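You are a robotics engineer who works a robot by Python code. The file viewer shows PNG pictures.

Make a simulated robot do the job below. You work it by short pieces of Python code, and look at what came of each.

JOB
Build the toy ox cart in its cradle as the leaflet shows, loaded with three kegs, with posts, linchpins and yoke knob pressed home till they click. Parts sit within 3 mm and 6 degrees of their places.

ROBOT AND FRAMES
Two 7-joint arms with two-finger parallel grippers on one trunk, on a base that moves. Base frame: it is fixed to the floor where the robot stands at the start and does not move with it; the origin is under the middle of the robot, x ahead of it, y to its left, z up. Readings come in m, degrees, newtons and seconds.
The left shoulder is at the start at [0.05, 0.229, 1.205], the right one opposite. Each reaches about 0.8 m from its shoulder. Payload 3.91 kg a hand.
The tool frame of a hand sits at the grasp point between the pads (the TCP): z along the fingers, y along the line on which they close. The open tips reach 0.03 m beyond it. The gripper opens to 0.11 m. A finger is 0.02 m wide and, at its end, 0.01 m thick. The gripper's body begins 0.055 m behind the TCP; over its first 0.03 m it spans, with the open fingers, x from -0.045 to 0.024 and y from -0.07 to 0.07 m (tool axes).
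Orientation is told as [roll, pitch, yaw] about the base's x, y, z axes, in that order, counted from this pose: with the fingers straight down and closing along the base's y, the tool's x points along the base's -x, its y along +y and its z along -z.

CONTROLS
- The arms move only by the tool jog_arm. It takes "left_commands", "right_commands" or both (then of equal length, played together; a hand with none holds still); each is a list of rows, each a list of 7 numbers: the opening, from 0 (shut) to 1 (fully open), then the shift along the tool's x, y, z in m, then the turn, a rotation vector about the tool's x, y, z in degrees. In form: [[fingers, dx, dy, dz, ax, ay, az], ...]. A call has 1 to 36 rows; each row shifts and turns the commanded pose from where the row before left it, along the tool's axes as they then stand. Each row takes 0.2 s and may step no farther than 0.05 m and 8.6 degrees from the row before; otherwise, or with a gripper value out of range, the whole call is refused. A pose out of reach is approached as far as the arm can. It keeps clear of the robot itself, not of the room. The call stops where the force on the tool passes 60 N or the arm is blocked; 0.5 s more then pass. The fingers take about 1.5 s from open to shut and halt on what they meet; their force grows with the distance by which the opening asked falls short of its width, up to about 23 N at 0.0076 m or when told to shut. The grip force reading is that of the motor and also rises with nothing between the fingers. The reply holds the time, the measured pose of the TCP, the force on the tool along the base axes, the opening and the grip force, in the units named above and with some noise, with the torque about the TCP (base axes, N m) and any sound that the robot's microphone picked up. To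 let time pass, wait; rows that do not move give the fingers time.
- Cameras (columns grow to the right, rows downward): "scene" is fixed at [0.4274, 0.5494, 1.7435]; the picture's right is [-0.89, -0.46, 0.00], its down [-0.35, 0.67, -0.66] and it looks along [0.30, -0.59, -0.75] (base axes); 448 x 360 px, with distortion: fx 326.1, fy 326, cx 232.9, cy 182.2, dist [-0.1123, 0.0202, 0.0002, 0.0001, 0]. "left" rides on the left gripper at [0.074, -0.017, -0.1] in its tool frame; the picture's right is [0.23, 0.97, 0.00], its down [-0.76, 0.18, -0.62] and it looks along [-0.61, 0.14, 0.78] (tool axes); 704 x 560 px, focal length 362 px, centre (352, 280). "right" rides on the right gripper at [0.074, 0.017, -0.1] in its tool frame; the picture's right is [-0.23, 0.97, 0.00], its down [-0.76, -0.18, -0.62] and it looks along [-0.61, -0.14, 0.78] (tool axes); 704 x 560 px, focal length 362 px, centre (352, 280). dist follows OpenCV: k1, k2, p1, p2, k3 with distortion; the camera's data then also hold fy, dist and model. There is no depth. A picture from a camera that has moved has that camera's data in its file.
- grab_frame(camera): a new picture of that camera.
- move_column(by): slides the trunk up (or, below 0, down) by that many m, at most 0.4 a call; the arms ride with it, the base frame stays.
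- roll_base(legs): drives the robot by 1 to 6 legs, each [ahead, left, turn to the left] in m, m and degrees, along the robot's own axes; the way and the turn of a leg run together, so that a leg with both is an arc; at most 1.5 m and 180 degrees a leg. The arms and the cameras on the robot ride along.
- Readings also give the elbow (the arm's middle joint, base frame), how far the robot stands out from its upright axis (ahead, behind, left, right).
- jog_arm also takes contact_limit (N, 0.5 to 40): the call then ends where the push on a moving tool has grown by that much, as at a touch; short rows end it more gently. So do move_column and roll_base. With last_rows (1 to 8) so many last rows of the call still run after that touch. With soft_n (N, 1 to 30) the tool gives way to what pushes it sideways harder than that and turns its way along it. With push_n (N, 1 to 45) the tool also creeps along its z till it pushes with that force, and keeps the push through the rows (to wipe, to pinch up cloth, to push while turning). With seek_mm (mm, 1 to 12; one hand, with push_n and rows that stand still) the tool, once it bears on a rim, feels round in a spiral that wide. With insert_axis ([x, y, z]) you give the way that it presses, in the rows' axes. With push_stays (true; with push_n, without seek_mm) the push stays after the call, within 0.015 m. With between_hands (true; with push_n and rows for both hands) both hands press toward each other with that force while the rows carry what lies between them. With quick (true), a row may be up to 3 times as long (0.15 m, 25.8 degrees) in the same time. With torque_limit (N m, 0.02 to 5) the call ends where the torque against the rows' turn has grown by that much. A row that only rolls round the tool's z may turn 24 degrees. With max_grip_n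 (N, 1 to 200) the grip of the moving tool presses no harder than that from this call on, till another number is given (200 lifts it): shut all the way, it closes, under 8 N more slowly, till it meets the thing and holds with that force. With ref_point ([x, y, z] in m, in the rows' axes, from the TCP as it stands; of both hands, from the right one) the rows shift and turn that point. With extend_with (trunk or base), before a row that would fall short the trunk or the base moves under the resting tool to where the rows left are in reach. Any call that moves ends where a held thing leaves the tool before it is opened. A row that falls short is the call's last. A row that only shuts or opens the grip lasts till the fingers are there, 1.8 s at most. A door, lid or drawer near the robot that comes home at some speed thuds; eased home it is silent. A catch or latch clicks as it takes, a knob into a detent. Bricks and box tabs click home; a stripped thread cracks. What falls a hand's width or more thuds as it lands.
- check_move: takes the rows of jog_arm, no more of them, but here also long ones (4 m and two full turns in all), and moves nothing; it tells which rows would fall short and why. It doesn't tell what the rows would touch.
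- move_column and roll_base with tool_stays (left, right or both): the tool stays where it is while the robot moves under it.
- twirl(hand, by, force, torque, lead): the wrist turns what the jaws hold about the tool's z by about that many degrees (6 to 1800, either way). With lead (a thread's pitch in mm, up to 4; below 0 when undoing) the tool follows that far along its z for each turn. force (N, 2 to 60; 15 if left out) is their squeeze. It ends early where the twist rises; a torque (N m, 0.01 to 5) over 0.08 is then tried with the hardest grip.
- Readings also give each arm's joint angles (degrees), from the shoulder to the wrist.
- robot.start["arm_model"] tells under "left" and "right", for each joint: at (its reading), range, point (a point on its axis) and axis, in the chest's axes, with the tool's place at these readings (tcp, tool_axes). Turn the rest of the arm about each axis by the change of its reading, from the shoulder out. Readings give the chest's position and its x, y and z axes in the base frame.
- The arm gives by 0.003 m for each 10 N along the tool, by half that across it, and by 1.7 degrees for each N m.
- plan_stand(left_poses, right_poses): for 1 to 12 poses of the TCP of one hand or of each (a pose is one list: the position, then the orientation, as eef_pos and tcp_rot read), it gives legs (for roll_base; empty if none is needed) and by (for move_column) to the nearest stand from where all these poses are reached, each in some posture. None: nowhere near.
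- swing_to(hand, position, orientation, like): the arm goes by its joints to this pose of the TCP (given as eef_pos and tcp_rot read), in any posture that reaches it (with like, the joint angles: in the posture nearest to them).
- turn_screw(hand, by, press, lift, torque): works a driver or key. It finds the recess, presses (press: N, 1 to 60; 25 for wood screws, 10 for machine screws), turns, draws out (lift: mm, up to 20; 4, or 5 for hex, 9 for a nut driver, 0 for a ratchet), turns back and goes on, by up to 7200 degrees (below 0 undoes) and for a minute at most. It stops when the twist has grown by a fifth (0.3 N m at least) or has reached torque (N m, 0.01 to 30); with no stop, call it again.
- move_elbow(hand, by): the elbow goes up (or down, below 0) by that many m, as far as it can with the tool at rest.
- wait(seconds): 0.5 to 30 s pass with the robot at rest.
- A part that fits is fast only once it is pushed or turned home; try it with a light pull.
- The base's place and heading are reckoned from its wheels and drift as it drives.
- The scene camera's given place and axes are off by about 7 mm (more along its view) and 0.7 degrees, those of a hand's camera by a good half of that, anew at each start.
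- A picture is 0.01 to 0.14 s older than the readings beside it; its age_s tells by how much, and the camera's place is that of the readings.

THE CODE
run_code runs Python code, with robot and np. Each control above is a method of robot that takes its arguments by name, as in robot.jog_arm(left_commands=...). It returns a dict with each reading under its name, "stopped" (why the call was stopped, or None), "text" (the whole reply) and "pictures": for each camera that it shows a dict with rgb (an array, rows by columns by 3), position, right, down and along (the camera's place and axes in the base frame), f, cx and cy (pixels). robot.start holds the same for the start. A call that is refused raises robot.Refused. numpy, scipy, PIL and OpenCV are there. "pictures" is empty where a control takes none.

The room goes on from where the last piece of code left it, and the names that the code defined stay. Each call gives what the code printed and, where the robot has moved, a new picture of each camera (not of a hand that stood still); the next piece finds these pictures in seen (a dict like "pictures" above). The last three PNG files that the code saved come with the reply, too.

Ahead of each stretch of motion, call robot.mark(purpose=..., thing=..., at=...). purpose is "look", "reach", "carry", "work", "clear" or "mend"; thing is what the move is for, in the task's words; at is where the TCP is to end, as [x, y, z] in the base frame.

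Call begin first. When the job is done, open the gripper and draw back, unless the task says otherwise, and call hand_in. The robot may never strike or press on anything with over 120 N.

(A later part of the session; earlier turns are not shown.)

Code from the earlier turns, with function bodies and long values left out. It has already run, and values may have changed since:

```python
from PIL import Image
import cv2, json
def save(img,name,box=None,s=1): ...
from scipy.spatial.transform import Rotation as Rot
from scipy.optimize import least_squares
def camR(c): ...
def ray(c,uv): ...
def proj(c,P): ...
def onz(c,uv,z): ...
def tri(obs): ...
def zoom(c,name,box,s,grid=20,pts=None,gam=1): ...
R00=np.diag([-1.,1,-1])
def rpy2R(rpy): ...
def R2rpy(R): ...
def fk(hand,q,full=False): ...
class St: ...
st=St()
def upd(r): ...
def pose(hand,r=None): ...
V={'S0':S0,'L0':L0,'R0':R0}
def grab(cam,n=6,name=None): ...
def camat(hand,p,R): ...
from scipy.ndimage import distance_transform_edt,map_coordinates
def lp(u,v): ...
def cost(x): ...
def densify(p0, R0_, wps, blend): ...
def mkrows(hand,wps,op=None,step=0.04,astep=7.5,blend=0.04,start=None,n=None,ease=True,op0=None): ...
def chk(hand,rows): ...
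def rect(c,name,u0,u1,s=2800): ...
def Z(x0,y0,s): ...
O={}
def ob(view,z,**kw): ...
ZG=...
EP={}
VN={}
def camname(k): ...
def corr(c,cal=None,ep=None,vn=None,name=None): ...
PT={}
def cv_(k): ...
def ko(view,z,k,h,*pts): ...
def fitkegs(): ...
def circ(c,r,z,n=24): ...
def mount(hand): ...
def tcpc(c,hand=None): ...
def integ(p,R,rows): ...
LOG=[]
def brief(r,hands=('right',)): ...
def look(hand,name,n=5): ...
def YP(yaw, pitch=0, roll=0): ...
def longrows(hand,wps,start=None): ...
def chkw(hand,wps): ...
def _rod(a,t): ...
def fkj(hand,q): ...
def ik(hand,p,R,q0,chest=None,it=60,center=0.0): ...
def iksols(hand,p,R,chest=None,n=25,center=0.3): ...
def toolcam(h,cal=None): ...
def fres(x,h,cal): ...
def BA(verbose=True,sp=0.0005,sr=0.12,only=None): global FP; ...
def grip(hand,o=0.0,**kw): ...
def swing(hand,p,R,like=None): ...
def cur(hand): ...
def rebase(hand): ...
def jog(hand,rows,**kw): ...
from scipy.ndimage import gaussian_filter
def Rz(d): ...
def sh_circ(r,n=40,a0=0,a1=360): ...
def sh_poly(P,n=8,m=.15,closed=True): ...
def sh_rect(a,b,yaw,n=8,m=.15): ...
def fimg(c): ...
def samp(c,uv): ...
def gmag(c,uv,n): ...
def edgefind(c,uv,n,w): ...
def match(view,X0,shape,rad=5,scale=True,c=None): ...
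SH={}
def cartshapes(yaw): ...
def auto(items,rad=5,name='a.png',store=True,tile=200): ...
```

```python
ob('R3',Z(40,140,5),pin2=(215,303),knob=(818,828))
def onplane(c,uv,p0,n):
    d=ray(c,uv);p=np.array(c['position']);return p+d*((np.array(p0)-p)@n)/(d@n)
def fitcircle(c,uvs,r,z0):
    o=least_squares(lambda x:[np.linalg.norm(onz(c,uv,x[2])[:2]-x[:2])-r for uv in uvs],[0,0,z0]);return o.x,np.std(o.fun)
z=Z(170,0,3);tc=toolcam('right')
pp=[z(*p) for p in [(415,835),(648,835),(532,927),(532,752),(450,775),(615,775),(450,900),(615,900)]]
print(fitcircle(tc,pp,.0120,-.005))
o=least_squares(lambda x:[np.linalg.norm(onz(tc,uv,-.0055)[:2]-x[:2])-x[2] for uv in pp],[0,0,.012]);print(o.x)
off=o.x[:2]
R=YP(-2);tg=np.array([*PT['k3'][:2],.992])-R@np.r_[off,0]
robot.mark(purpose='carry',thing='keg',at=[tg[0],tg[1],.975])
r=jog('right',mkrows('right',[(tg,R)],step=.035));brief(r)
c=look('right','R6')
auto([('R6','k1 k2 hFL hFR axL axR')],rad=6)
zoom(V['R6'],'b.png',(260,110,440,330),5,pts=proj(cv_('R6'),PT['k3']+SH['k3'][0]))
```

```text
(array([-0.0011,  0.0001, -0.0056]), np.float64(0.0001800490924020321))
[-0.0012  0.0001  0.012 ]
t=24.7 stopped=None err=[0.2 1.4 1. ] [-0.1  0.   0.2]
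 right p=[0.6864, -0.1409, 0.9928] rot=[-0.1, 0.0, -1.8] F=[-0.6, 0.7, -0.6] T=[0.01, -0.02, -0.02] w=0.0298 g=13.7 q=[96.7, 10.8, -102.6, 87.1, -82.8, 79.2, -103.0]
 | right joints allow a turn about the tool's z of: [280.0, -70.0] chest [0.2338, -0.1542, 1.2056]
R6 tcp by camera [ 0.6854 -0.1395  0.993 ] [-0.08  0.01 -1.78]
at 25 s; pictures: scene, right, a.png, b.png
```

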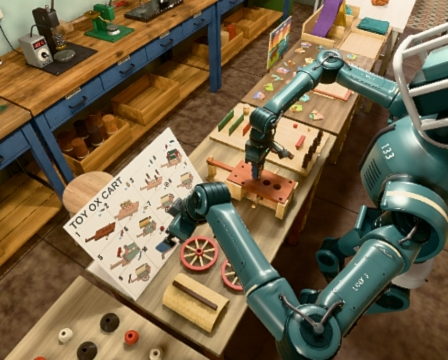

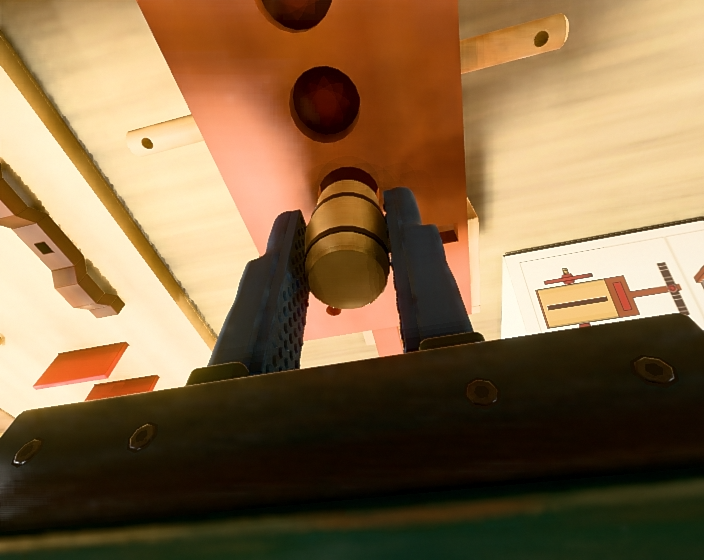

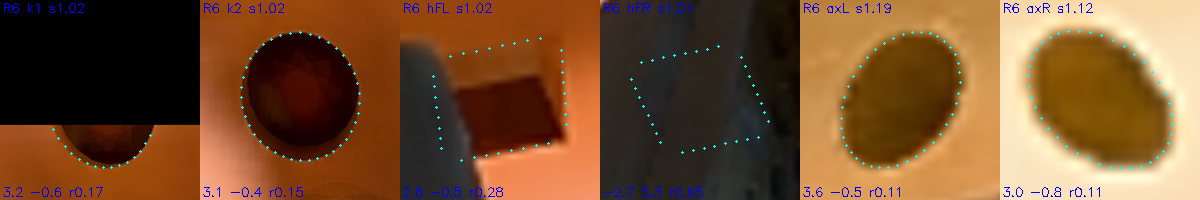

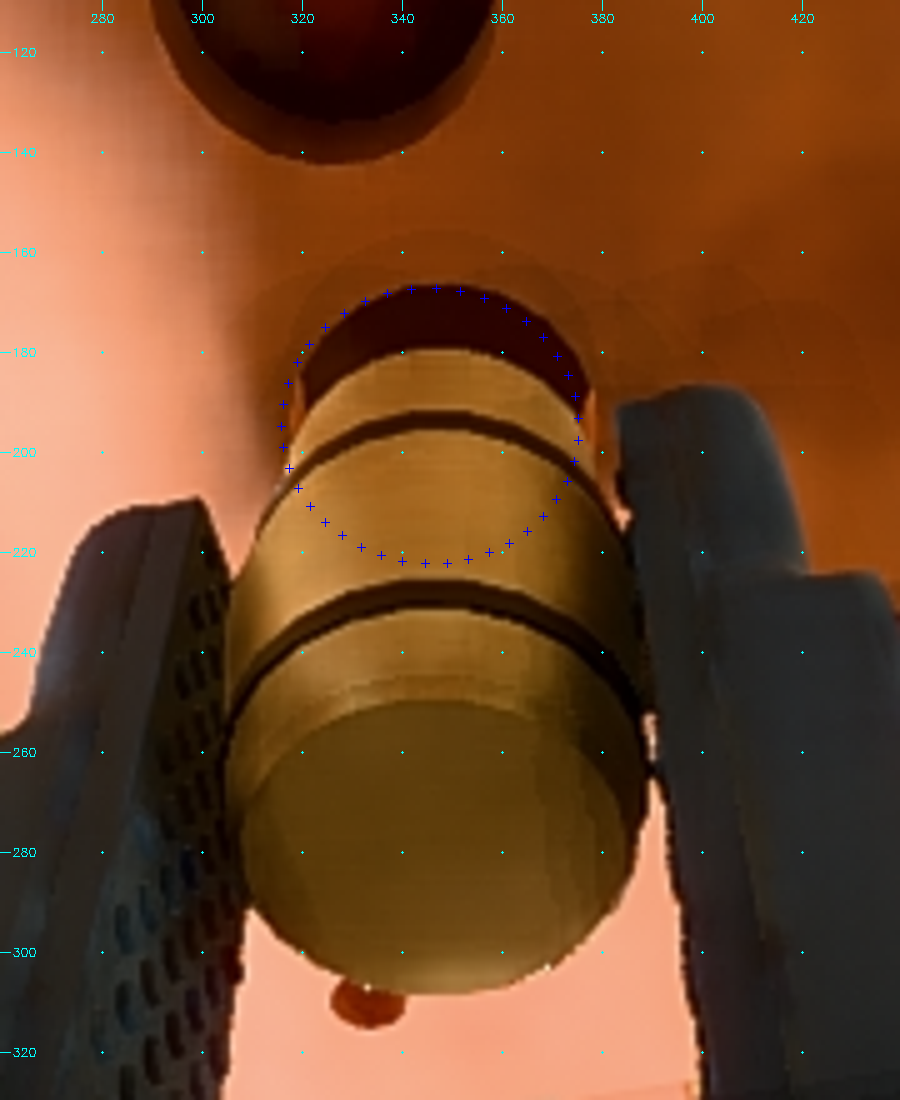

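```python
def drop(view,ks):
    for k in ks.split(): O.get(k,{}).pop(view,None)
drop('R6','hFL hFR')
def fuse(view,usecmd=None):
    c=V[view];h=c['cam']
    if 'raw' not in c: c['raw']=tcpc(c)
    Ps=[c['raw']];
    if 'r' in c: Ps.append(pose(h,c['r']))
    if usecmd is not None: c['cmd']=usecmd
    if 'cmd' in c: Ps.append(c['cmd'])
    p=np.mean([a[0] for a in Ps],0);R=Rot.from_matrix([a[1] for a in Ps[:2]]).mean().as_matrix()
    d=camat(h,p,R)
    for k in ('position','right','down','along'): c[k]=d[k]
for v in ('L2','L3','R2','R3','R4'): fuse(v)
fuse('R5',(np.array([.686,-.1416,1.1]),YP(-2)));fuse('R6',st.cmd['right'])
def look(hand,name,n=5,cmd=True):
    c=grab(hand,n,name);c['ep']=st.ep;c['r']=st.last;fuse(name,st.cmd[hand] if cmd else None);return c
def truetcp(view):
    c=V[view];h=c['cam'];return tcpc(corr(c,np.zeros(6),EP.get(c['ep']),VN.get(view)))
def report(view):
    c=V[view];p,R=truetcp(view);s=view+' true %s %s'%(p,R2rpy(R).round(2))
    for nm,q in (('cam',c.get('raw')),('read',pose(c['cam'],c['r']) if 'r' in c else None),('cmd',c.get('cmd'))):
        if q is not None: s+=' | %s %s %s'%(nm,((q[0]-p)*1e3).round(1),np.degrees(Rot.from_matrix(q[1]@R.T).as_rotvec()).round(2))
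    print(s)
auto([('R6','yh')],rad=5)
BA()
for v in ('R2','R3','R4','R5','R6'): report(v)
p,R=truetcp('R6');d=PT['k3']-(p+R@np.r_[off,.0415]);print('socket - keg foot',d)
```

```text
left [ 1.1  1.4 -1.2] [-0.32 -0.01  0.27] sd [0.5 0.4 1.4] [0.1  0.12 0.09]
right [-5.8  1.5  6.4] [ 0.16 -0.2   0.29] sd [0.4 0.2 1.5] [0.08 0.1  0.07]
scene [-1.1 -0.7  1.8] [-0.4   0.66  0.16] sd [4.2 2.8 4.5] [0.18 0.26 0.12]
finger [0.0096 0.0015 0.0295] [np.float64(1.0), np.float64(1.5)]
ep 0 [ 0.0059 -0.0015  0.0024]
L0 rms 0.53 [ 0.1  0.2 -0.2] [0.   0.04 0.04] [('roofF', array([-0.4, -1.8]))]
L1 rms 0.32 [-0.2  0.   0.3] [-0.06 -0.03  0.05] []
L2 rms 0.16 [ 0.   0.2 -0.1] [0.08 0.01 0.06] []
R0 rms 0.40 [-0.1 -0.2  0.4] [-0.1  -0.07 -0.01] []
R1 rms 0.25 [ 0.4  0.2 -0.5] [0.04 0.07 0.12] []
R2 rms 0.27 [ 0.7 -0.2 -0.5] [-0.03 -0.11 -0.13] []
R3 rms 0.14 [-0.5  0.5 -0.1] [ 0.13  0.08 -0.1 ] []
R4 rms 0.31 [-0.6  0.1  0.4] [ 0.06  0.01 -0.07] []
R5 rms 0.21 [ 0.3 -0.5  0.1] [-0.05 -0.05 -0.  ] []
R6 rms 0.08 [-0.1 -0.3  0.2] [-0.1  -0.01  0.04] []
S0 rms 0.19 [-0. -0.  0.] [-0.  0.  0.] []
{'ax': (0.9196, 0.0015), 'bed': (0.9379, 0.0015), 'btop': (0.9028, 0.0016), 'kegtop': (0.9143, 0.0017), 'pin': (0.8804, 0.0016), 'pole': (0.9336, 0.0019), 'ptop': (0.935, 0.0016), 'seat': (0.8943, 0.0017), 'tray': (0.8673, 0.0016), 'w': (0.8775, 0.0019)}
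R2 true [ 0.682  -0.4723  0.9713] [  0.1   -0.06 -15.12] | cam [-0.8  0.8 -0.1] [0.05 0.16 0.14] | read [-0.8  0.   0.9] [0.01 0.06 0.12]
R3 true [ 0.6818 -0.4683  0.9089] [  0.22   0.13 -14.99] | cam [ 0.8 -0.6 -0. ] [-0.1  -0.06  0.1 ] | read [ 0.7 -0.6  0.6] [-0.15 -0.1   0.09]
R4 true [ 0.6764 -0.469   1.1397] [  0.17   0.08 -14.98] | cam [-0.2  0.4 -0.3] [-0.04  0.03  0.05] | read [ 1.5 -0.6 -0.3] [-0.09 -0.06  0.08]
R5 true [ 0.6869 -0.1419  1.0997] [-0.23 -0.06 -2.22] | cam [-0.8  1.1  0.3] [ 0.06  0.04 -0.01] | read [ 0.5  0.3 -1. ] [0.03 0.06 0.02] | cmd [-0.9  0.3  0.3] [0.23 0.05 0.22]
R6 true [ 0.6856 -0.1409  0.9928] [-0.19 -0.01 -1.74] | cam [-0.2  1.4  0.2] [ 0.11  0.02 -0.03] | read [ 0.8 -0.  -0. ] [ 0.09  0.   -0.06] | cmd [-0.4  0.  -0.8] [ 0.19  0.   -0.26]
socket - keg foot [-0.0001 -0.0002 -0.0134]
at 25 s; pictures: a.png
```

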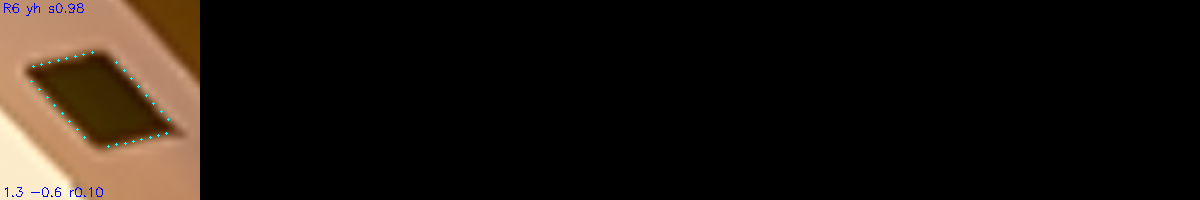

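```python
def rel(hand,d,step=.01,op=None,R=None,ease=False):
    p,R0_=cur(hand);return mkrows(hand,[(p+np.array(d),R0_ if R is None else R)],step=step,op=op,ease=ease)
robot.mark(purpose='carry',thing='keg',at=[.6856,-.141,.973])
r=jog('right',rel('right',[0,0,-.024],step=.004),contact_limit=4);brief(r)
c=look('right','R7',cmd=False)
```

```text
t=26.2 stopped=None err=[ 0.8  0.2 -0.2] [-0.2  0.   0.1]
 right p=[0.686, -0.14, 0.9688] rot=[-0.1, 0.0, -1.8] F=[-0.1, -0.5, -0.8] T=[-0.01, 0.01, 0.01] w=0.0298 g=14.0 q=[94.4, 10.4, -104.1, 86.6, -84.8, 77.2, -102.9]
 | right joints allow a turn about the tool's z of: [280.0, -70.0] chest [0.2337, -0.1542, 1.2056]
at 26 s; pictures: scene, right
```

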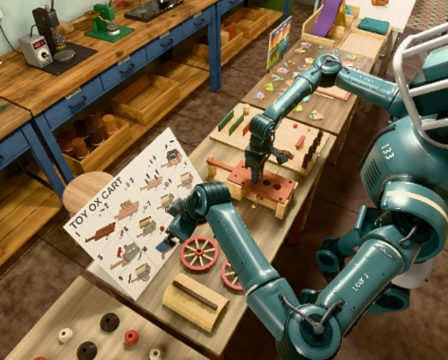

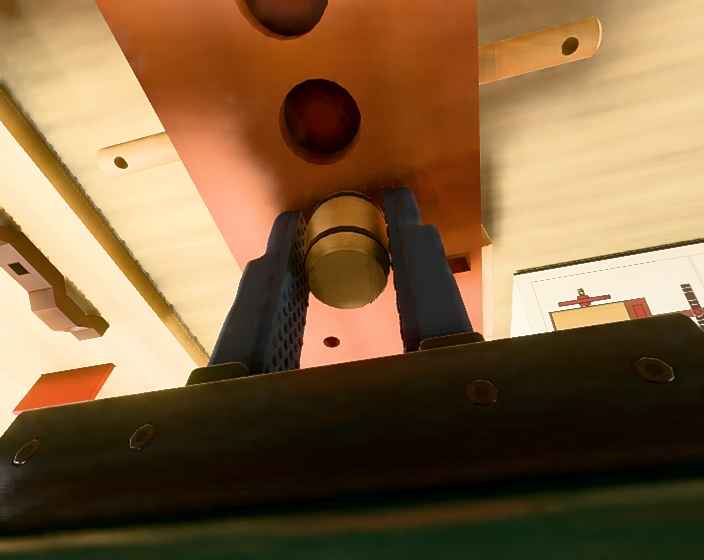

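```python
z=Z(260,110,5)
foot=[z(*p) for p in [(440,348),(360,365),(520,365),(305,408),(572,408)]]
for rr in (.0115,.012,.0125):
    o=least_squares(lambda x:[np.linalg.norm(onz(tc,uv,x[0])[:2]-off)-rr for uv in foot],[.04]);print(rr,o.x,o.fun)
print('free r',least_squares(lambda x:[np.linalg.norm(onz(tc,uv,x[0])[:2]-off)-x[1] for uv in foot],[.04,.012]).x)
auto([('R7','k2 axL axR sR yh')],rad=6)
BA(False);report('R7')
c=cv_('R7')
for dz in (.006,.008,.010,.012): print(dz,proj(c,PT['k2']+[.0134,0,-dz]))
zoom(V['R7'],'b.png',(260,60,440,280),5,pts=proj(c,np.vstack([PT['k2']+sh_circ(.0134,16)[0]-[0,0,.008],PT['k3']+sh_circ(.0134,16)[0]])),gam=.6)
```

```text
0.0115 [0.0473] [-0.0006  0.0002 -0.0002  0.0014  0.0006]
0.012 [0.0459] [-0.0005  0.0001 -0.0002  0.0011  0.0004]
0.0125 [0.0444] [-0.0004  0.0001 -0.0001  0.0008  0.0001]
free r [0.0405 0.0139]
R7 true [ 0.6859 -0.1407  0.9688] [-0.18 -0.02 -1.79] | cam [ 0.2  0.  -1. ] [-0.03  0.06 -0.12] | read [ 0.1  0.7 -0. ] [ 0.08  0.02 -0.01]
0.006 [332.6351 156.7558]
0.008 [332.8877 154.7842]
0.01 [333.1344 152.8582]
0.012 [333.3756 150.976 ]
at 26 s; pictures: a.png, b.png
```

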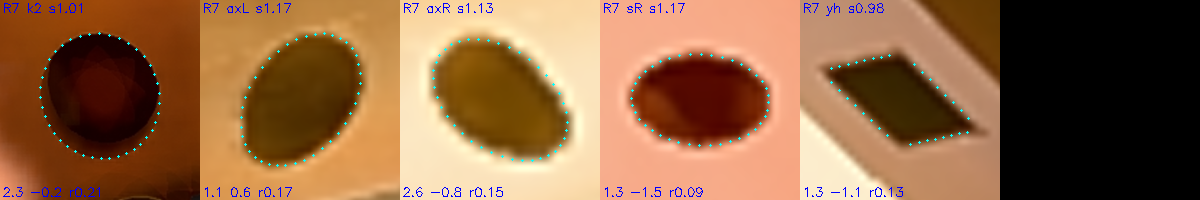

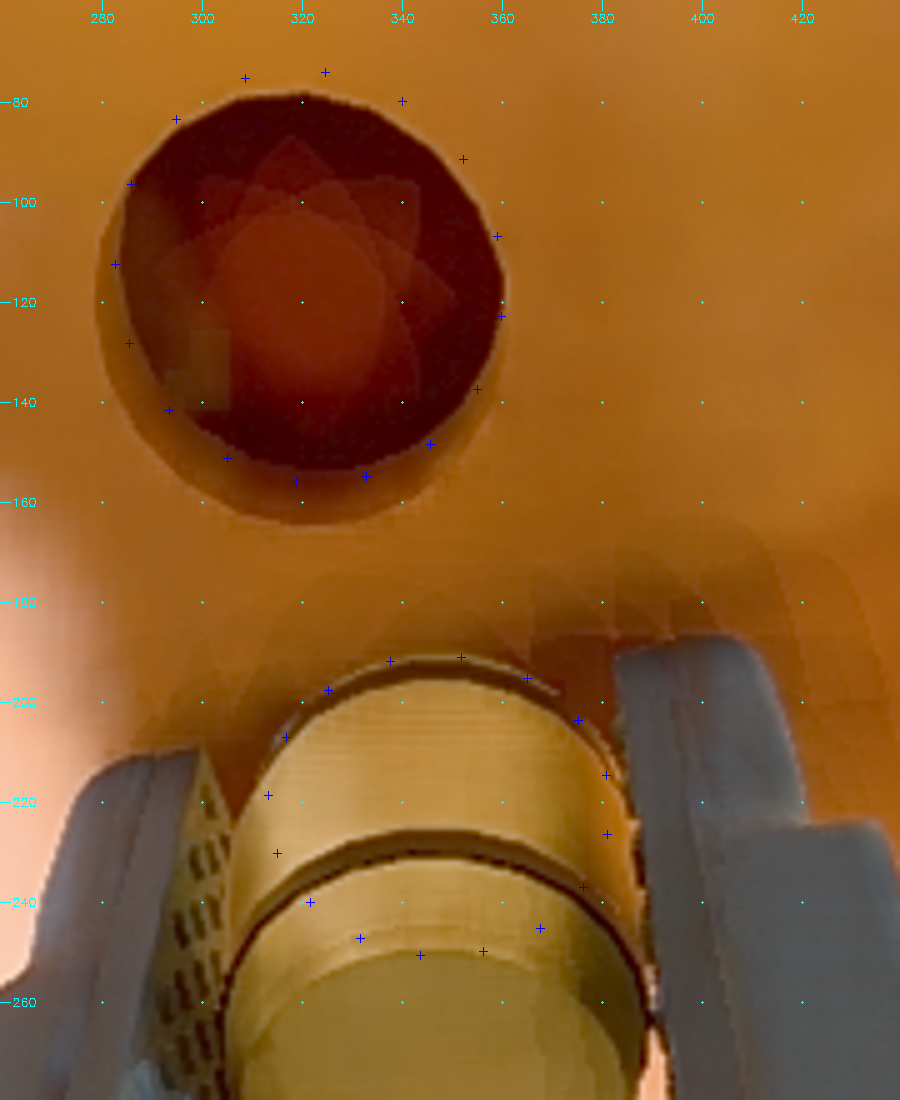

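```python
robot.mark(purpose='clear',thing='keg',at=[.686,-.141,1.03])
r=grip('right',0.42)
p,R=cur('right');g=np.array([*PT['kg2'][:2],.914]);Rg=YP(-20)
robot.mark(purpose='reach',thing='keg',at=list(g))
r=jog('right',mkrows('right',[(p+[0,0,.085],R),(g+[0,0,.11],Rg),(g,Rg)],blend=.04));brief(r)
c=look('right','R8')
r=grip('right',0,max_grip_n=15);brief(r)
c=look('right','R9')
```

```text
t=30.3 stopped=None err=[0.5 0.8 0.2] [0.1 0.1 0.1]
 right p=[0.7661, -0.4986, 0.914] rot=[0.0, 0.1, -19.9] F=[0.1, 0.0, -1.3] T=[0.03, 0.0, 0.02] w=0.0468 g=0.1 q=[88.3, 49.6, -107.2, 75.6, -86.2, 71.9, -134.4]
 | right joints allow a turn about the tool's z of: [310.0, -30.0] chest [0.2341, -0.1533, 1.2068]
t=31.4 stopped=None err=[0.6 0.9 0.1] [0.1 0.1 0.1]
 right p=[0.7662, -0.4985, 0.9139] rot=[0.0, 0.1, -19.9] F=[0.0, 0.5, 0.3] T=[0.0, 0.0, -0.03] w=0.0294 g=13.3 q=[88.3, 49.6, -107.2, 75.6, -86.3, 71.9, -134.4]
 | left_mean force: [0.13, 0.05, 0.01]
 | right_mean force: [0.14, -0.08, -0.25]
 | right joints allow a turn about the tool's z of: [310.0, -30.0] chest [0.2341, -0.1533, 1.2068]
at 31 s; pictures: scene, right
```

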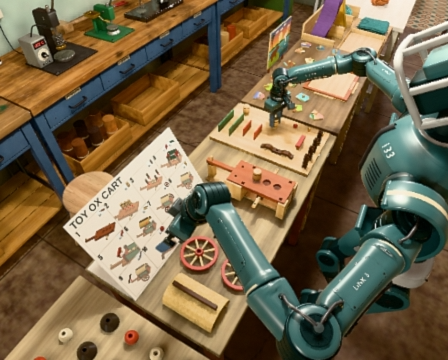

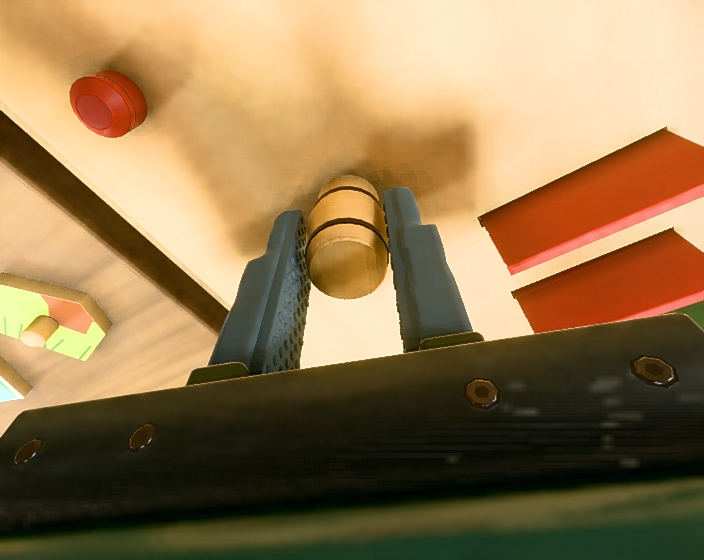

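```python
def inhand(view,X0,shape,rad=8,scale=True,Rs=None,name='a.png',zfree=True):
    tc=toolcam(V[view]['cam']);X,T=shape
    if Rs is not None: X=X@Rs.T;T=T@Rs.T
    X0=np.array(X0,float)
    for it in range(2):
        u,s,res,q=match(view,X0,(X,T),rad if it==0 else 2,scale,c=tc)
        d=ray(tc,u);dist=np.linalg.norm(X0-tc['position'])
        if zfree: X0=tc['position']+d*dist/s
        else: X0=onplane(tc,u,X0,(Rs if Rs is not None else np.eye(3))[:,2])
    b=(int(q[:,0].min()-25),int(q[:,1].min()-25),int(q[:,0].max()+25),int(q[:,1].max()+25))
    zoom(V[view],name,b,min(8,700/(b[3]-b[1])),0,pts=q,gam=.7);return X0,s,res
print(inhand('R7',[-.001,0,-.0056],sh_circ(.012),zfree=False))
X0,s,res=inhand('R9',[-.001,0,-.0006],sh_circ(.012),zfree=False);print(X0,s,res);off=X0[:2]
p,R0_=cur('right');R=YP(-2);tg=np.array([*PT['k2'][:2],.996])-R@np.r_[off,0]
robot.mark(purpose='carry',thing='keg',at=[tg[0],tg[1],.974])
r=jog('right',mkrows('right',[(p+[0,0,.125],R0_),(tg+[0,0,.05],R),(tg,R)],blend=.05));brief(r)
c=look('right','R10')
auto([('R10','k1 axL axR yh')],rad=6,name='b.png')
BA(False);report('R10')
p,R=truetcp('R10');d=PT['k2']-(p+R@np.r_[off,.0465]);print('socket - keg foot',d)
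```

```text
(array([-0.0007,  0.0001, -0.0056]), np.float64(0.996168690122906), np.float64(0.22118016321333395))
[-0.0008  0.     -0.0006] 1.0074385784282949 0.25040873152137144
t=34.8 stopped=None err=[2.3 2.  0.4] [0.3 0.1 0. ]
 right p=[0.6485, -0.1399, 0.9958] rot=[0.2, 0.1, -2.0] F=[0.0, -0.3, -0.3] T=[0.01, 0.01, -0.03] w=0.0294 g=13.4 q=[98.0, 12.5, -102.5, 95.8, -83.1, 78.4, -96.0]
 | right joints allow a turn about the tool's z of: [300.0, -70.0] chest [0.2336, -0.1543, 1.2039]
R10 true [ 0.6495 -0.1395  0.9965] [ 0.23  0.05 -2.01] | cam [ 1.2  1.7 -0.1] [0.09 0.06 0.04] | read [-1.  -0.4 -0.7] [-0.03  0.05  0.01] | cmd [-1.1 -0.3 -0.5] [-0.23 -0.04  0.01]
socket - keg foot [-0.0011 -0.0004 -0.0127]
at 35 s; pictures: scene, right, a.png, b.png
```

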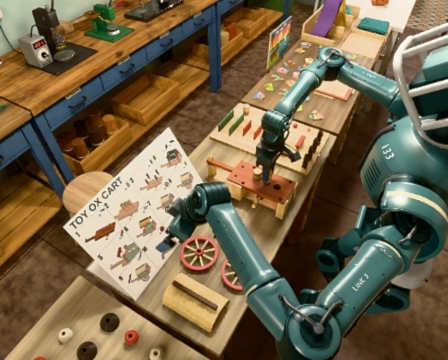

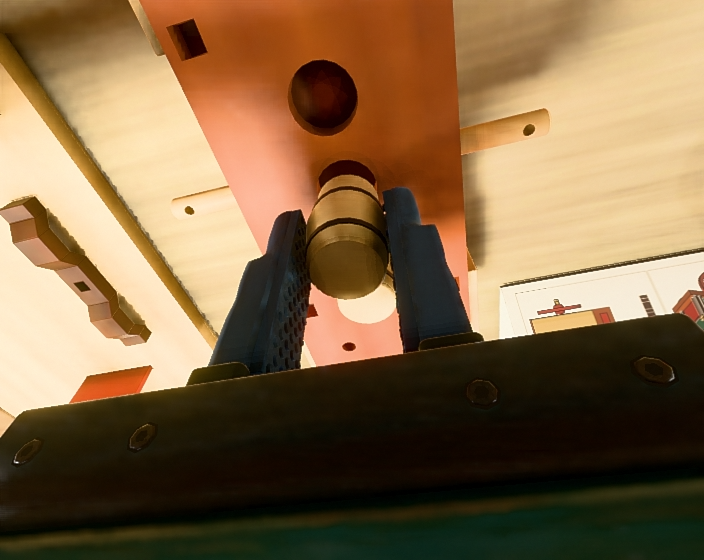

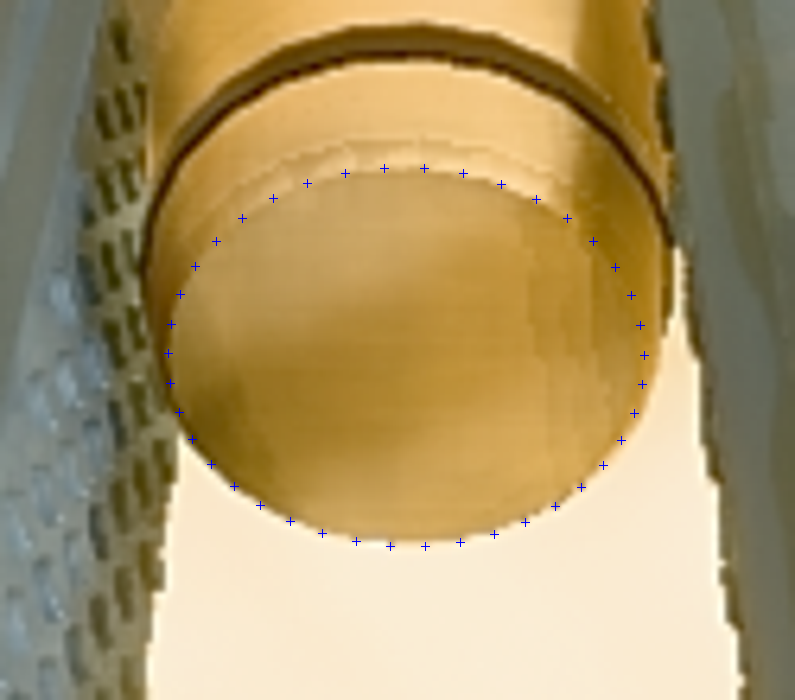

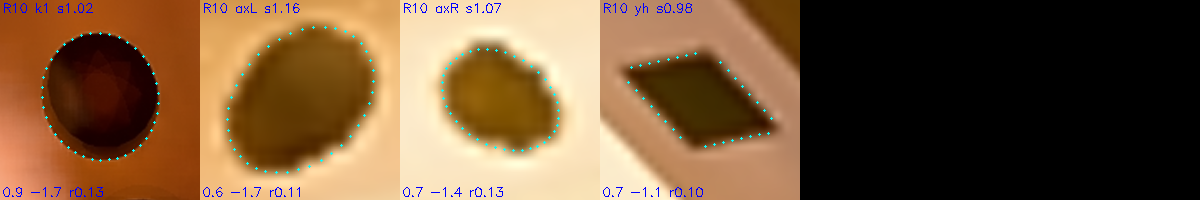

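```python
p,R=cur('right')
rows=mkrows('right',[(p+[d[0],d[1],-.008],R),(p+[d[0],d[1],-.027],R)],step=.004,ease=False,blend=.002)
r=jog('right',rows,contact_limit=3);brief(r)
c=look('right','R11',cmd=False)
auto([('R11','k1 axL axR yh hRR sR')],rad=6,name='b.png');auto([('R10','hRR sR')],rad=6,name='c.png')
BA(False);report('R11')
print(inhand('R11',[-.001,0,-.0006],sh_circ(.012),zfree=False))
```

```text
t=36.9 stopped=stopped in row 7 (right hand): the force on the tool changed by as much as was asked; the commanded pose now lies on the row's line, as far along as the tool got err=[0.3 1.2 2.5] [ 0.3  0.2 -0. ]
 right p=[0.648, -0.1416, 0.9729] rot=[0.2, 0.0, -2.0] F=[0.9, 0.4, -0.4] T=[0.01, 0.01, 0.05] w=0.0294 g=13.2 q=[95.8, 12.3, -104.1, 95.7, -85.5, 76.4, -95.5]
 | right joints allow a turn about the tool's z of: [270.0, -70.0]
 | stopped in row 7 (right hand): the force on the tool changed by as much as was asked; the commanded pose now lies on the row's line, as far along as the tool got chest [0.2335, -0.1544, 1.2038]
R11 true [ 0.6481 -0.1404  0.9728] [ 0.28 -0.13 -2.04] | cam [-0.5  1.3 -1.3] [0.01 0.29 0.03] | read [-0.1 -1.2  0.1] [-0.08  0.13  0.04]
(array([-0.001 ,  0.0001, -0.0006]), np.float64(1.005681535174817), np.float64(0.17431881070910787))
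at 37 s; pictures: scene, right, b.png, c.png, a.png
```

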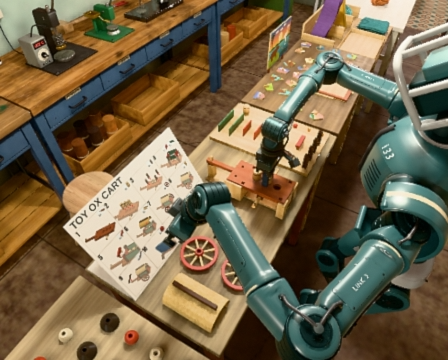

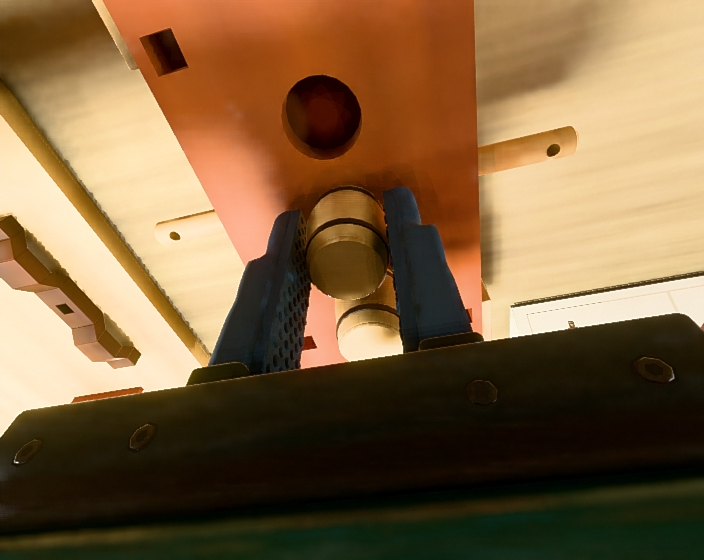

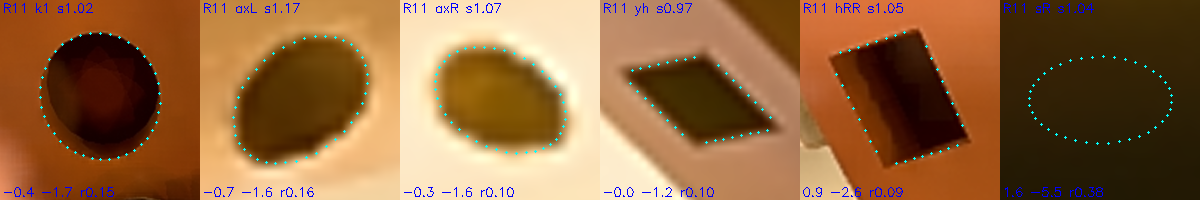

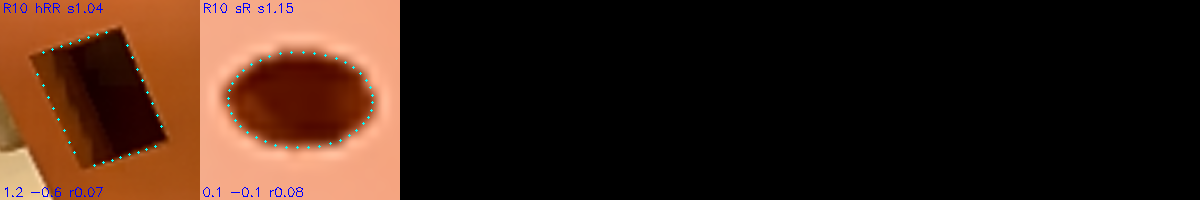

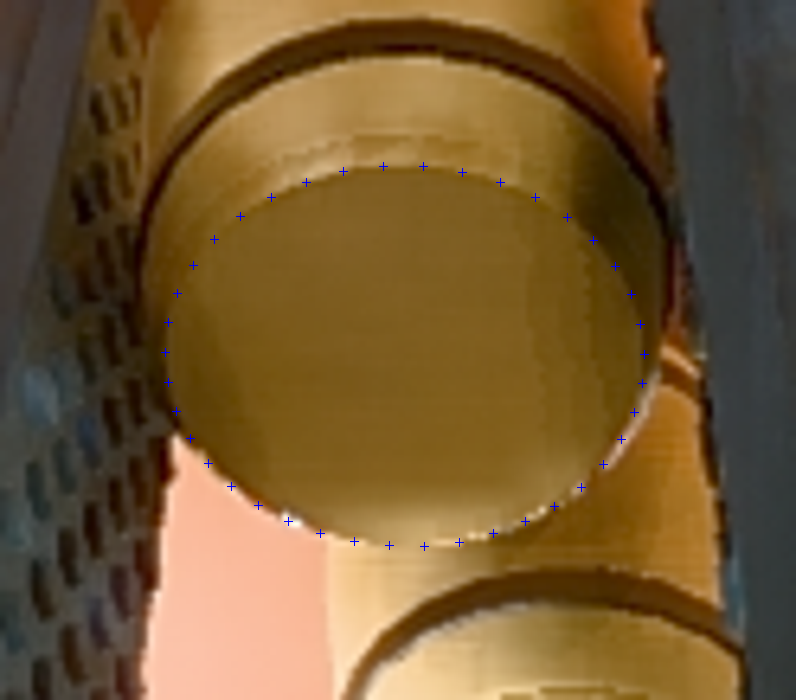

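```python
drop('R11','sR');BA(False)
z=Z(0,80,3.6);ko('R5',z,2,0,(424,984),(455,987),(480,1010));ko('R5',z,2,1,(376,1037),(410,1038),(446,1068));ko('R5',z,1,0,(175,661),(220,675),(250,712));ko('R5',z,1,1,(112,709),(160,720),(202,760))
KX=fitkegs();kf=KX[4:6]
Rg=YP(-40,-22);belly=np.array([*kf,.8908]);g=belly-Rg[:,2]*.024
p,R=cur('right');Rp=YP(-2,-22);pl=np.array([*PT['k1'][:2],.8908+.059])-Rp[:,2]*.024
W=[(p+[0,0,.085],R),(g+[-.01,.01,.11],Rg),(g+[0,0,.05],Rg)]
chkw('right',W+[(g,Rg),(g+[0,0,.12],Rg),(pl+[0,0,.08],Rp),(pl,Rp)])
```

```text
[ 0.6823 -0.4703  0.7653 -0.4997  0.9098 -0.5247  0.8828  0.9066  0.0142] 0.0006002849256171136
every row is in reach
at 37 s; pictures: scene
```

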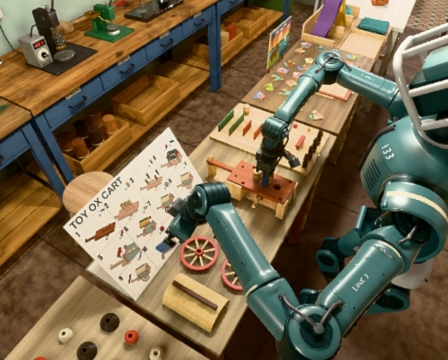

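```python
robot.mark(purpose='clear',thing='keg',at=[.648,-.14,1.05])
r=grip('right',0.42)
robot.mark(purpose='reach',thing='keg',at=list(g))
r=jog('right',mkrows('right',W,blend=.045));brief(r)
c=look('right','R12')
PT['kg3']=np.array([*kf,PT['kg1'][2]]);SH['kg3']=sh_circ(.012);ZG['kegtop'].append('kg3')
auto([('R12','kg3')],rad=5,name='b.png')
zoom(V['R12'],'a.png',(260,20,704,340),2.7,pts=proj(cv_('R12'),[PT[k] for k in 'r2bR r2bL g1bR g1bL g2bR g2bL g1tR g2tR r2tR'.split()]))
```

```text
t=41.2 stopped=None err=[-1.  -0.2  5.5] [-0.1 -0.1  0.2]
 right p=[0.9033, -0.5204, 0.9675] rot=[0.0, -22.1, -39.7] F=[-0.3, -0.5, -0.4] T=[0.0, 0.05, -0.02] w=0.0463 g=0.1 q=[91.6, 31.7, -109.0, 47.6, -96.1, 65.6, -119.5]
 | right joints allow a turn about the tool's z of: [290.0, -50.0] chest [0.2334, -0.1553, 1.2022]
at 41 s; pictures: scene, right, b.png, a.png
```

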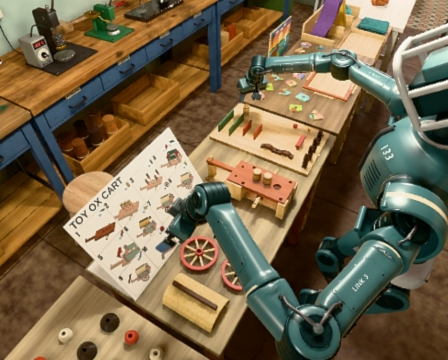

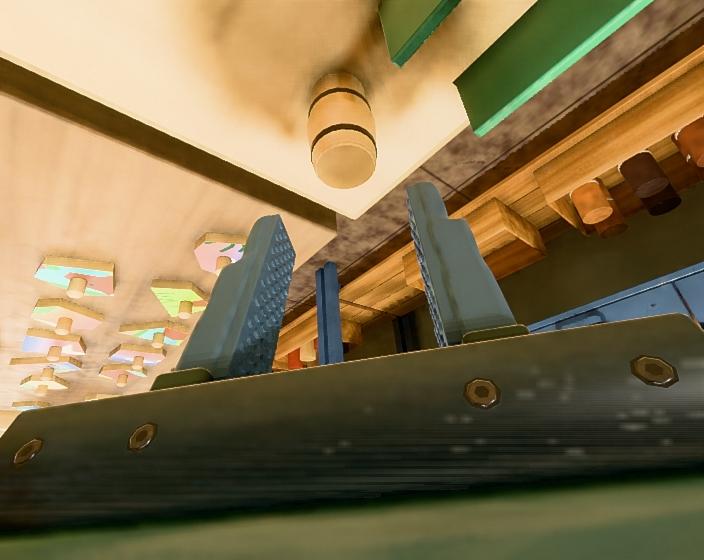

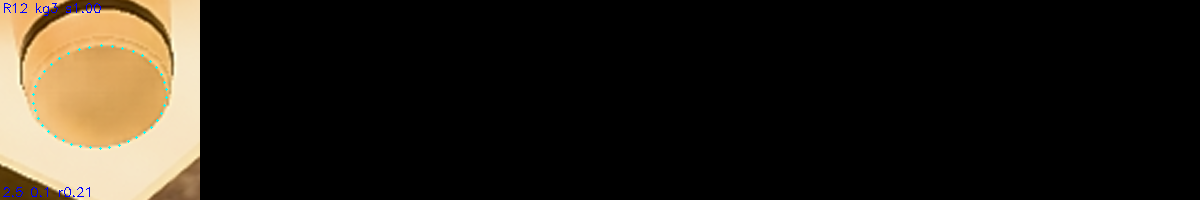

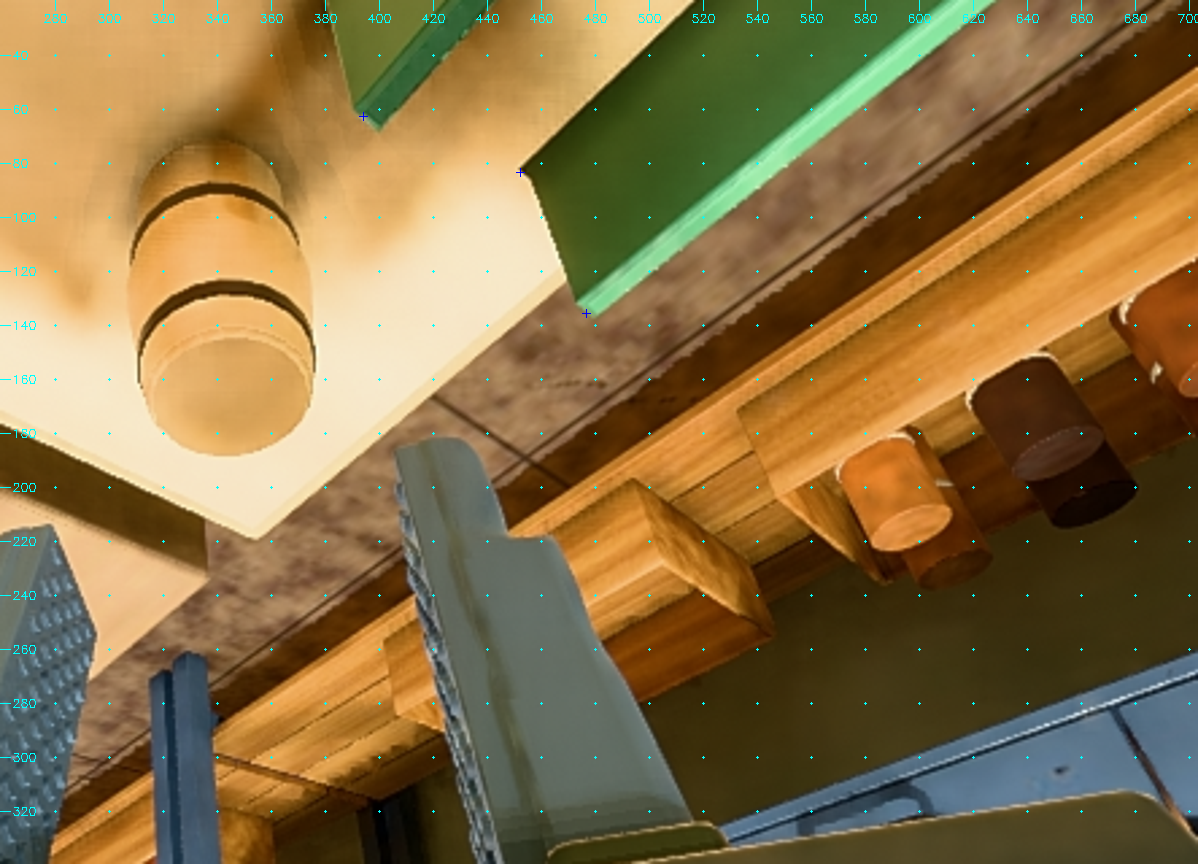

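```python
ob('R12',Z(260,20,2.7),g2bR=(521,169),g2tR=(586,311),g1tR=(369,119))
BA(False);report('R12');print(PT['kg3'])
def goto_true(hand,view,P,R=None):
    # commanded position that brings the true TCP to P, given the offset seen in that view
    p,Rt=truetcp(view);return np.array(P)+(st.cmd[hand][0]-p)
belly=np.array([*PT['kg3'][:2],PT['kg3'][2]-.0235]);g=belly-Rg[:,2]*.024
r=jog('right',mkrows('right',[(goto_true('right','R12',g),Rg)],step=.022,op=.40));brief(r)
r=grip('right',0,max_grip_n=15);brief(r)
c=look('right','R13')
Rs=Rg.T@R00;X0=Rg.T@(PT['kg3']-g)
print(X0,inhand('R13',X0,sh_circ(.012),Rs=Rs,zfree=False))
```

```text
R12 true [ 0.9023 -0.5197  0.9683] [ -0.01 -22.18 -39.76] | cam [-0.4  0.5  0.2] [-0.02 -0.01 -0.05] | read [ 1.  -0.7 -0.8] [0.06 0.06 0.06] | cmd [-0.4  0.5  0.2] [-0.02 -0.01 -0.05]
[ 0.9108 -0.5245  0.914 ]
t=42.5 stopped=None err=[ 0.8  0.2 -1.1] [-0.  -0.  -0.4]
 right p=[0.9047, -0.5196, 0.9129] rot=[-0.1, -22.1, -40.3] F=[0.9, 0.5, -0.4] T=[0.0, -0.02, 0.02] w=0.0446 g=0.1 q=[85.2, 28.6, -109.0, 41.5, -96.5, 60.4, -119.8]
 | right joints allow a turn about the tool's z of: [290.0, -50.0] chest [0.2334, -0.1554, 1.2022]
t=43.5 stopped=None err=[ 0.8  1.2 -0.4] [ 0.1  0.  -0.3]
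 right p=[0.905, -0.5178, 0.9113] rot=[-0.1, -22.1, -40.3] F=[-0.5, 0.5, -1.4] T=[0.0, -0.02, 0.0] w=0.0291 g=13.9 q=[85.1, 28.5, -109.0, 41.5, -96.5, 60.4, -119.7]
 | left_mean force: [0.12, 0.0, 0.13]
 | right_mean force: [0.02, 0.18, -0.11]
 | right joints allow a turn about the tool's z of: [290.0, -50.0] chest [0.2335, -0.1553, 1.2022]
[-0.0088 -0.      0.0022] (array([-0.0108, -0.0006,  0.003 ]), np.float64(1.0369740287265419), np.float64(0.24596969926214637))
at 44 s; pictures: scene, right, a.png
```

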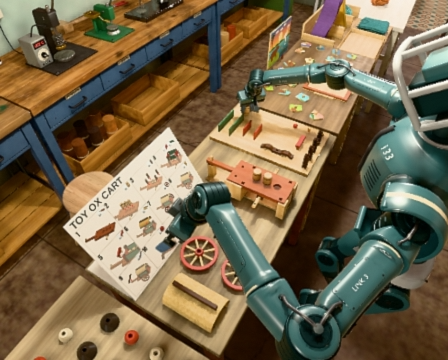

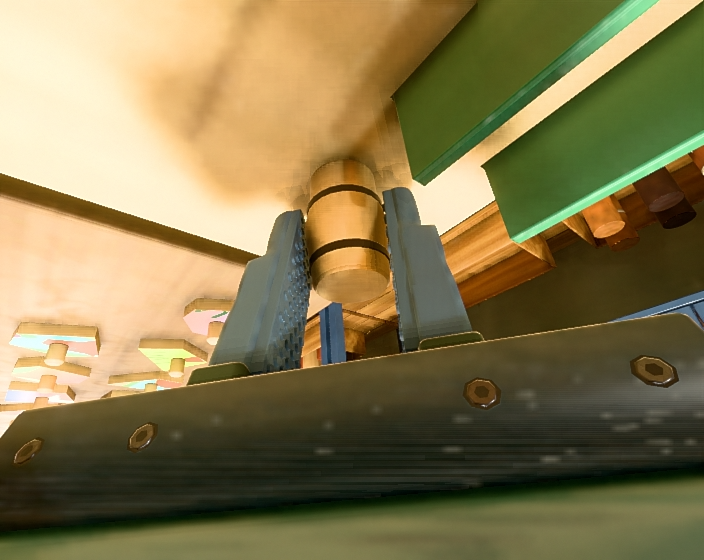

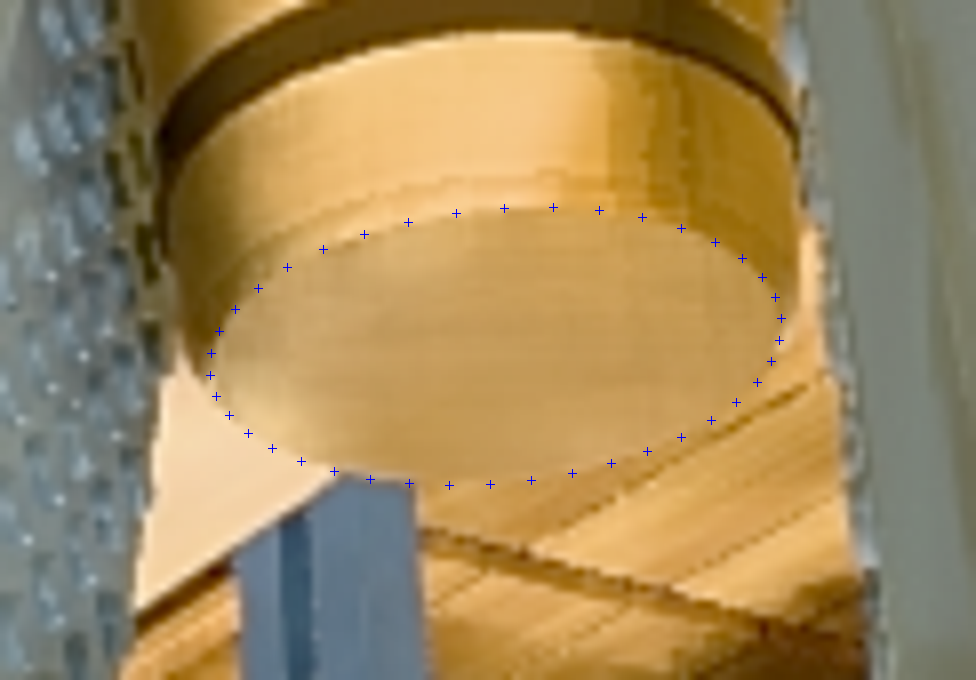

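```python
def edgefit(views,model,x0,sig=None,ws=(3,2,1.5,1.25),cams=None,show=None,box=None,s=5,gam=.7):
    # model(x,view)->(X,T) 3D edge points and tangents; fits x to picture edges in the views
    x=np.array(x0,float);x00=x.copy();cams=cams or {v:cv_(v) for v in views}
    for w in ws:
        D={}
        for v in views:
            X,T=model(x,v);uv=proj(cams[v],X);t=proj(cams[v],X+T*1e-4)-uv;t/=np.linalg.norm(t,axis=1)[:,None];n=np.c_[t[:,1],-t[:,0]]
            e,m=edgefind(V[v],uv,n,w);ok=(uv>1).all(1)&(uv[:,0]<702);D[v]=(uv+e[:,None]*n,n,np.minimum(m/np.median(m),1)*ok)
        def f(x):
            r=np.concatenate([((proj(cams[v],model(x,v)[0])-D[v][0])*D[v][1]).sum(1)*D[v][2] for v in views])/.4
            r=np.sign(r)*np.sqrt(np.log1p(r*r))*.6
            return r if sig is None else np.r_[r,(x-x00)/np.array(sig)]
        o=least_squares(f,x,x_scale=np.array(sig) if sig is not None else 1e-3);x=o.x
    sd=np.sqrt(np.diag(np.linalg.pinv(o.jac.T@o.jac)))
    if show:
        ims=[]
        for v in views:
            q=proj(cams[v],model(x,v)[0]);b=box or (max(0,int(q[:,0].min()-15)),max(0,int(q[:,1].min()-15)),min(704,int(q[:,0].max()+15)),min(560,int(q[:,1].max()+15)))
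            sc=min(800/(b[3]-b[1]),1400/len(views)/(b[2]-b[0]),9);zoom(V[v],show,b,sc,0,gam=gam);im=np.array(Image.open(show))
            for p in q: cv2.circle(im,(int((p[0]-b[0]+.5)*sc),int((p[1]-b[1]+.5)*sc)),1,(0,255,255),-1)
            ims.append(im)
        H=max(i.shape[0] for i in ims);Image.fromarray(np.hstack([np.pad(i,((0,H-i.shape[0]),(0,4),(0,0))) for i in ims])).save(show)
    return x,sd
def kegmodel(top,Rk,d):
    X=[];T=[]
    for r_,h,a in [(.012,0,180),(d[0],d[1],65),(d[0],d[2],65),(d[3],d[4],50),(d[3],d[5],50),(d[6],d[7],50)]:
        x,t=sh_circ(r_,20,-a,a-(18 if a==180 else 0));X.append(top+(x+[0,0,h])@Rk.T);T.append(t@Rk.T)
    return np.vstack(X),np.vstack(T)
tc=toolcam('right')
d0=np.array([.0143,.0085,.0108,.0143,.033,.0355,.0125,.046])
def m2(x,v):
    if v=='R9': return kegmodel(np.array([-.0008,0,-.0006]),np.eye(3),x[5:])
    return kegmodel(x[:3],Rot.from_rotvec([x[3],x[4],0]).as_matrix()@Rs,x[5:])
xk,sd=edgefit(['R9','R13'],m2,np.r_[-.0095,-.0004,.0014,0,0,d0],[.003]*3+[.03,.03]+[.002]*8,ws=(3,2,2,1.5,1.25),cams={'R9':tc,'R13':tc},show='a.png')
print(xk,sd)
```

```text
[-0.008  -0.     -0.0004  0.0091 -0.0154  0.0141  0.0065  0.01    0.0143  0.0334  0.0334  0.013   0.047 ] [0.0004 0.0002 0.0006 0.0081 0.0085 0.0001 0.0002 0.0002 0.0002 0.0004 0.0004 0.0003 0.0007]
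at 44 s; pictures: a.png
```

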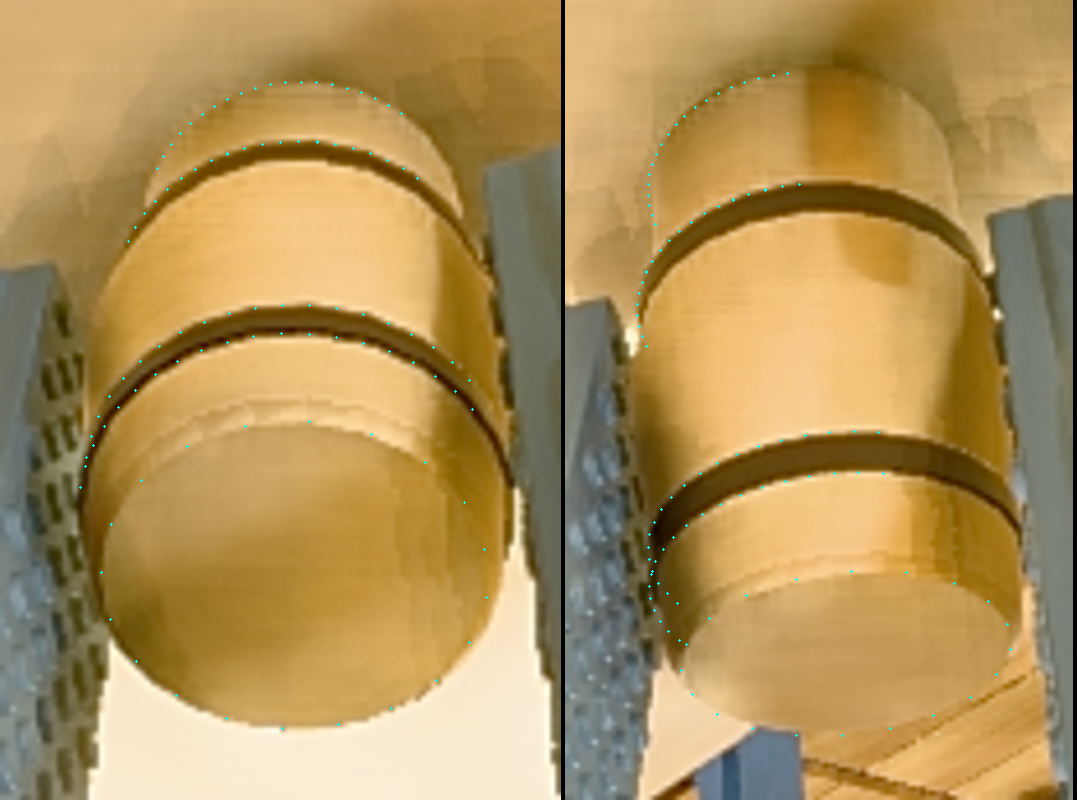

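```python
Rs=Rg.T@YP(-40)
xk,sd=edgefit(['R9','R13'],m2,np.r_[-.0085,-.0002,.0003,0,0,.0141,.0065,.01,.0143,.031,.0336,.013,.047],[.003]*3+[.03,.03]+[.001]*8,ws=(2,1.5,1.25),cams={'R9':tc,'R13':tc},show='a.png')
print(xk,sd)
Rk=Rot.from_rotvec([xk[3],xk[4],0]).as_matrix()@Rs;foot=xk[:3]+Rk[:,2]*.047;print(foot)
p,R0_=cur('right');Rp=YP(-2,-22);tg=PT['k1']+[0,0,.012]-Rp@foot
robot.mark(purpose='carry',thing='keg',at=list(tg-[0,0,.023]))
r=jog('right',mkrows('right',[(p+[-.01,0,.13],R0_),(tg+[0,0,.06],Rp),(tg,Rp)],blend=.05));brief(r)
c=look('right','R14')
```

```text
[-0.0083 -0.0001  0.0002  0.0019 -0.0058  0.0141  0.0066  0.01    0.0143  0.0303  0.0334  0.013   0.047 ] [0.0004 0.0001 0.0006 0.006  0.0082 0.0001 0.0002 0.0002 0.0001 0.0003 0.0003 0.0003 0.0006]
[ 0.009  -0.0002  0.0439]
t=47.5 stopped=None err=[ 1.6  1.  -2. ] [-0.  -0.  -0.3]
 right p=[0.6056, -0.1379, 0.9919] rot=[0.1, -22.1, -2.4] F=[1.3, 0.1, -0.6] T=[0.03, -0.03, -0.01] w=0.0291 g=14.0 q=[101.0, 9.8, -107.1, 116.8, -108.3, 79.4, -67.2]
 | right joints allow a turn about the tool's z of: [260.0, -110.0] chest [0.2322, -0.1542, 1.2079]
at 48 s; pictures: scene, right, a.png
```

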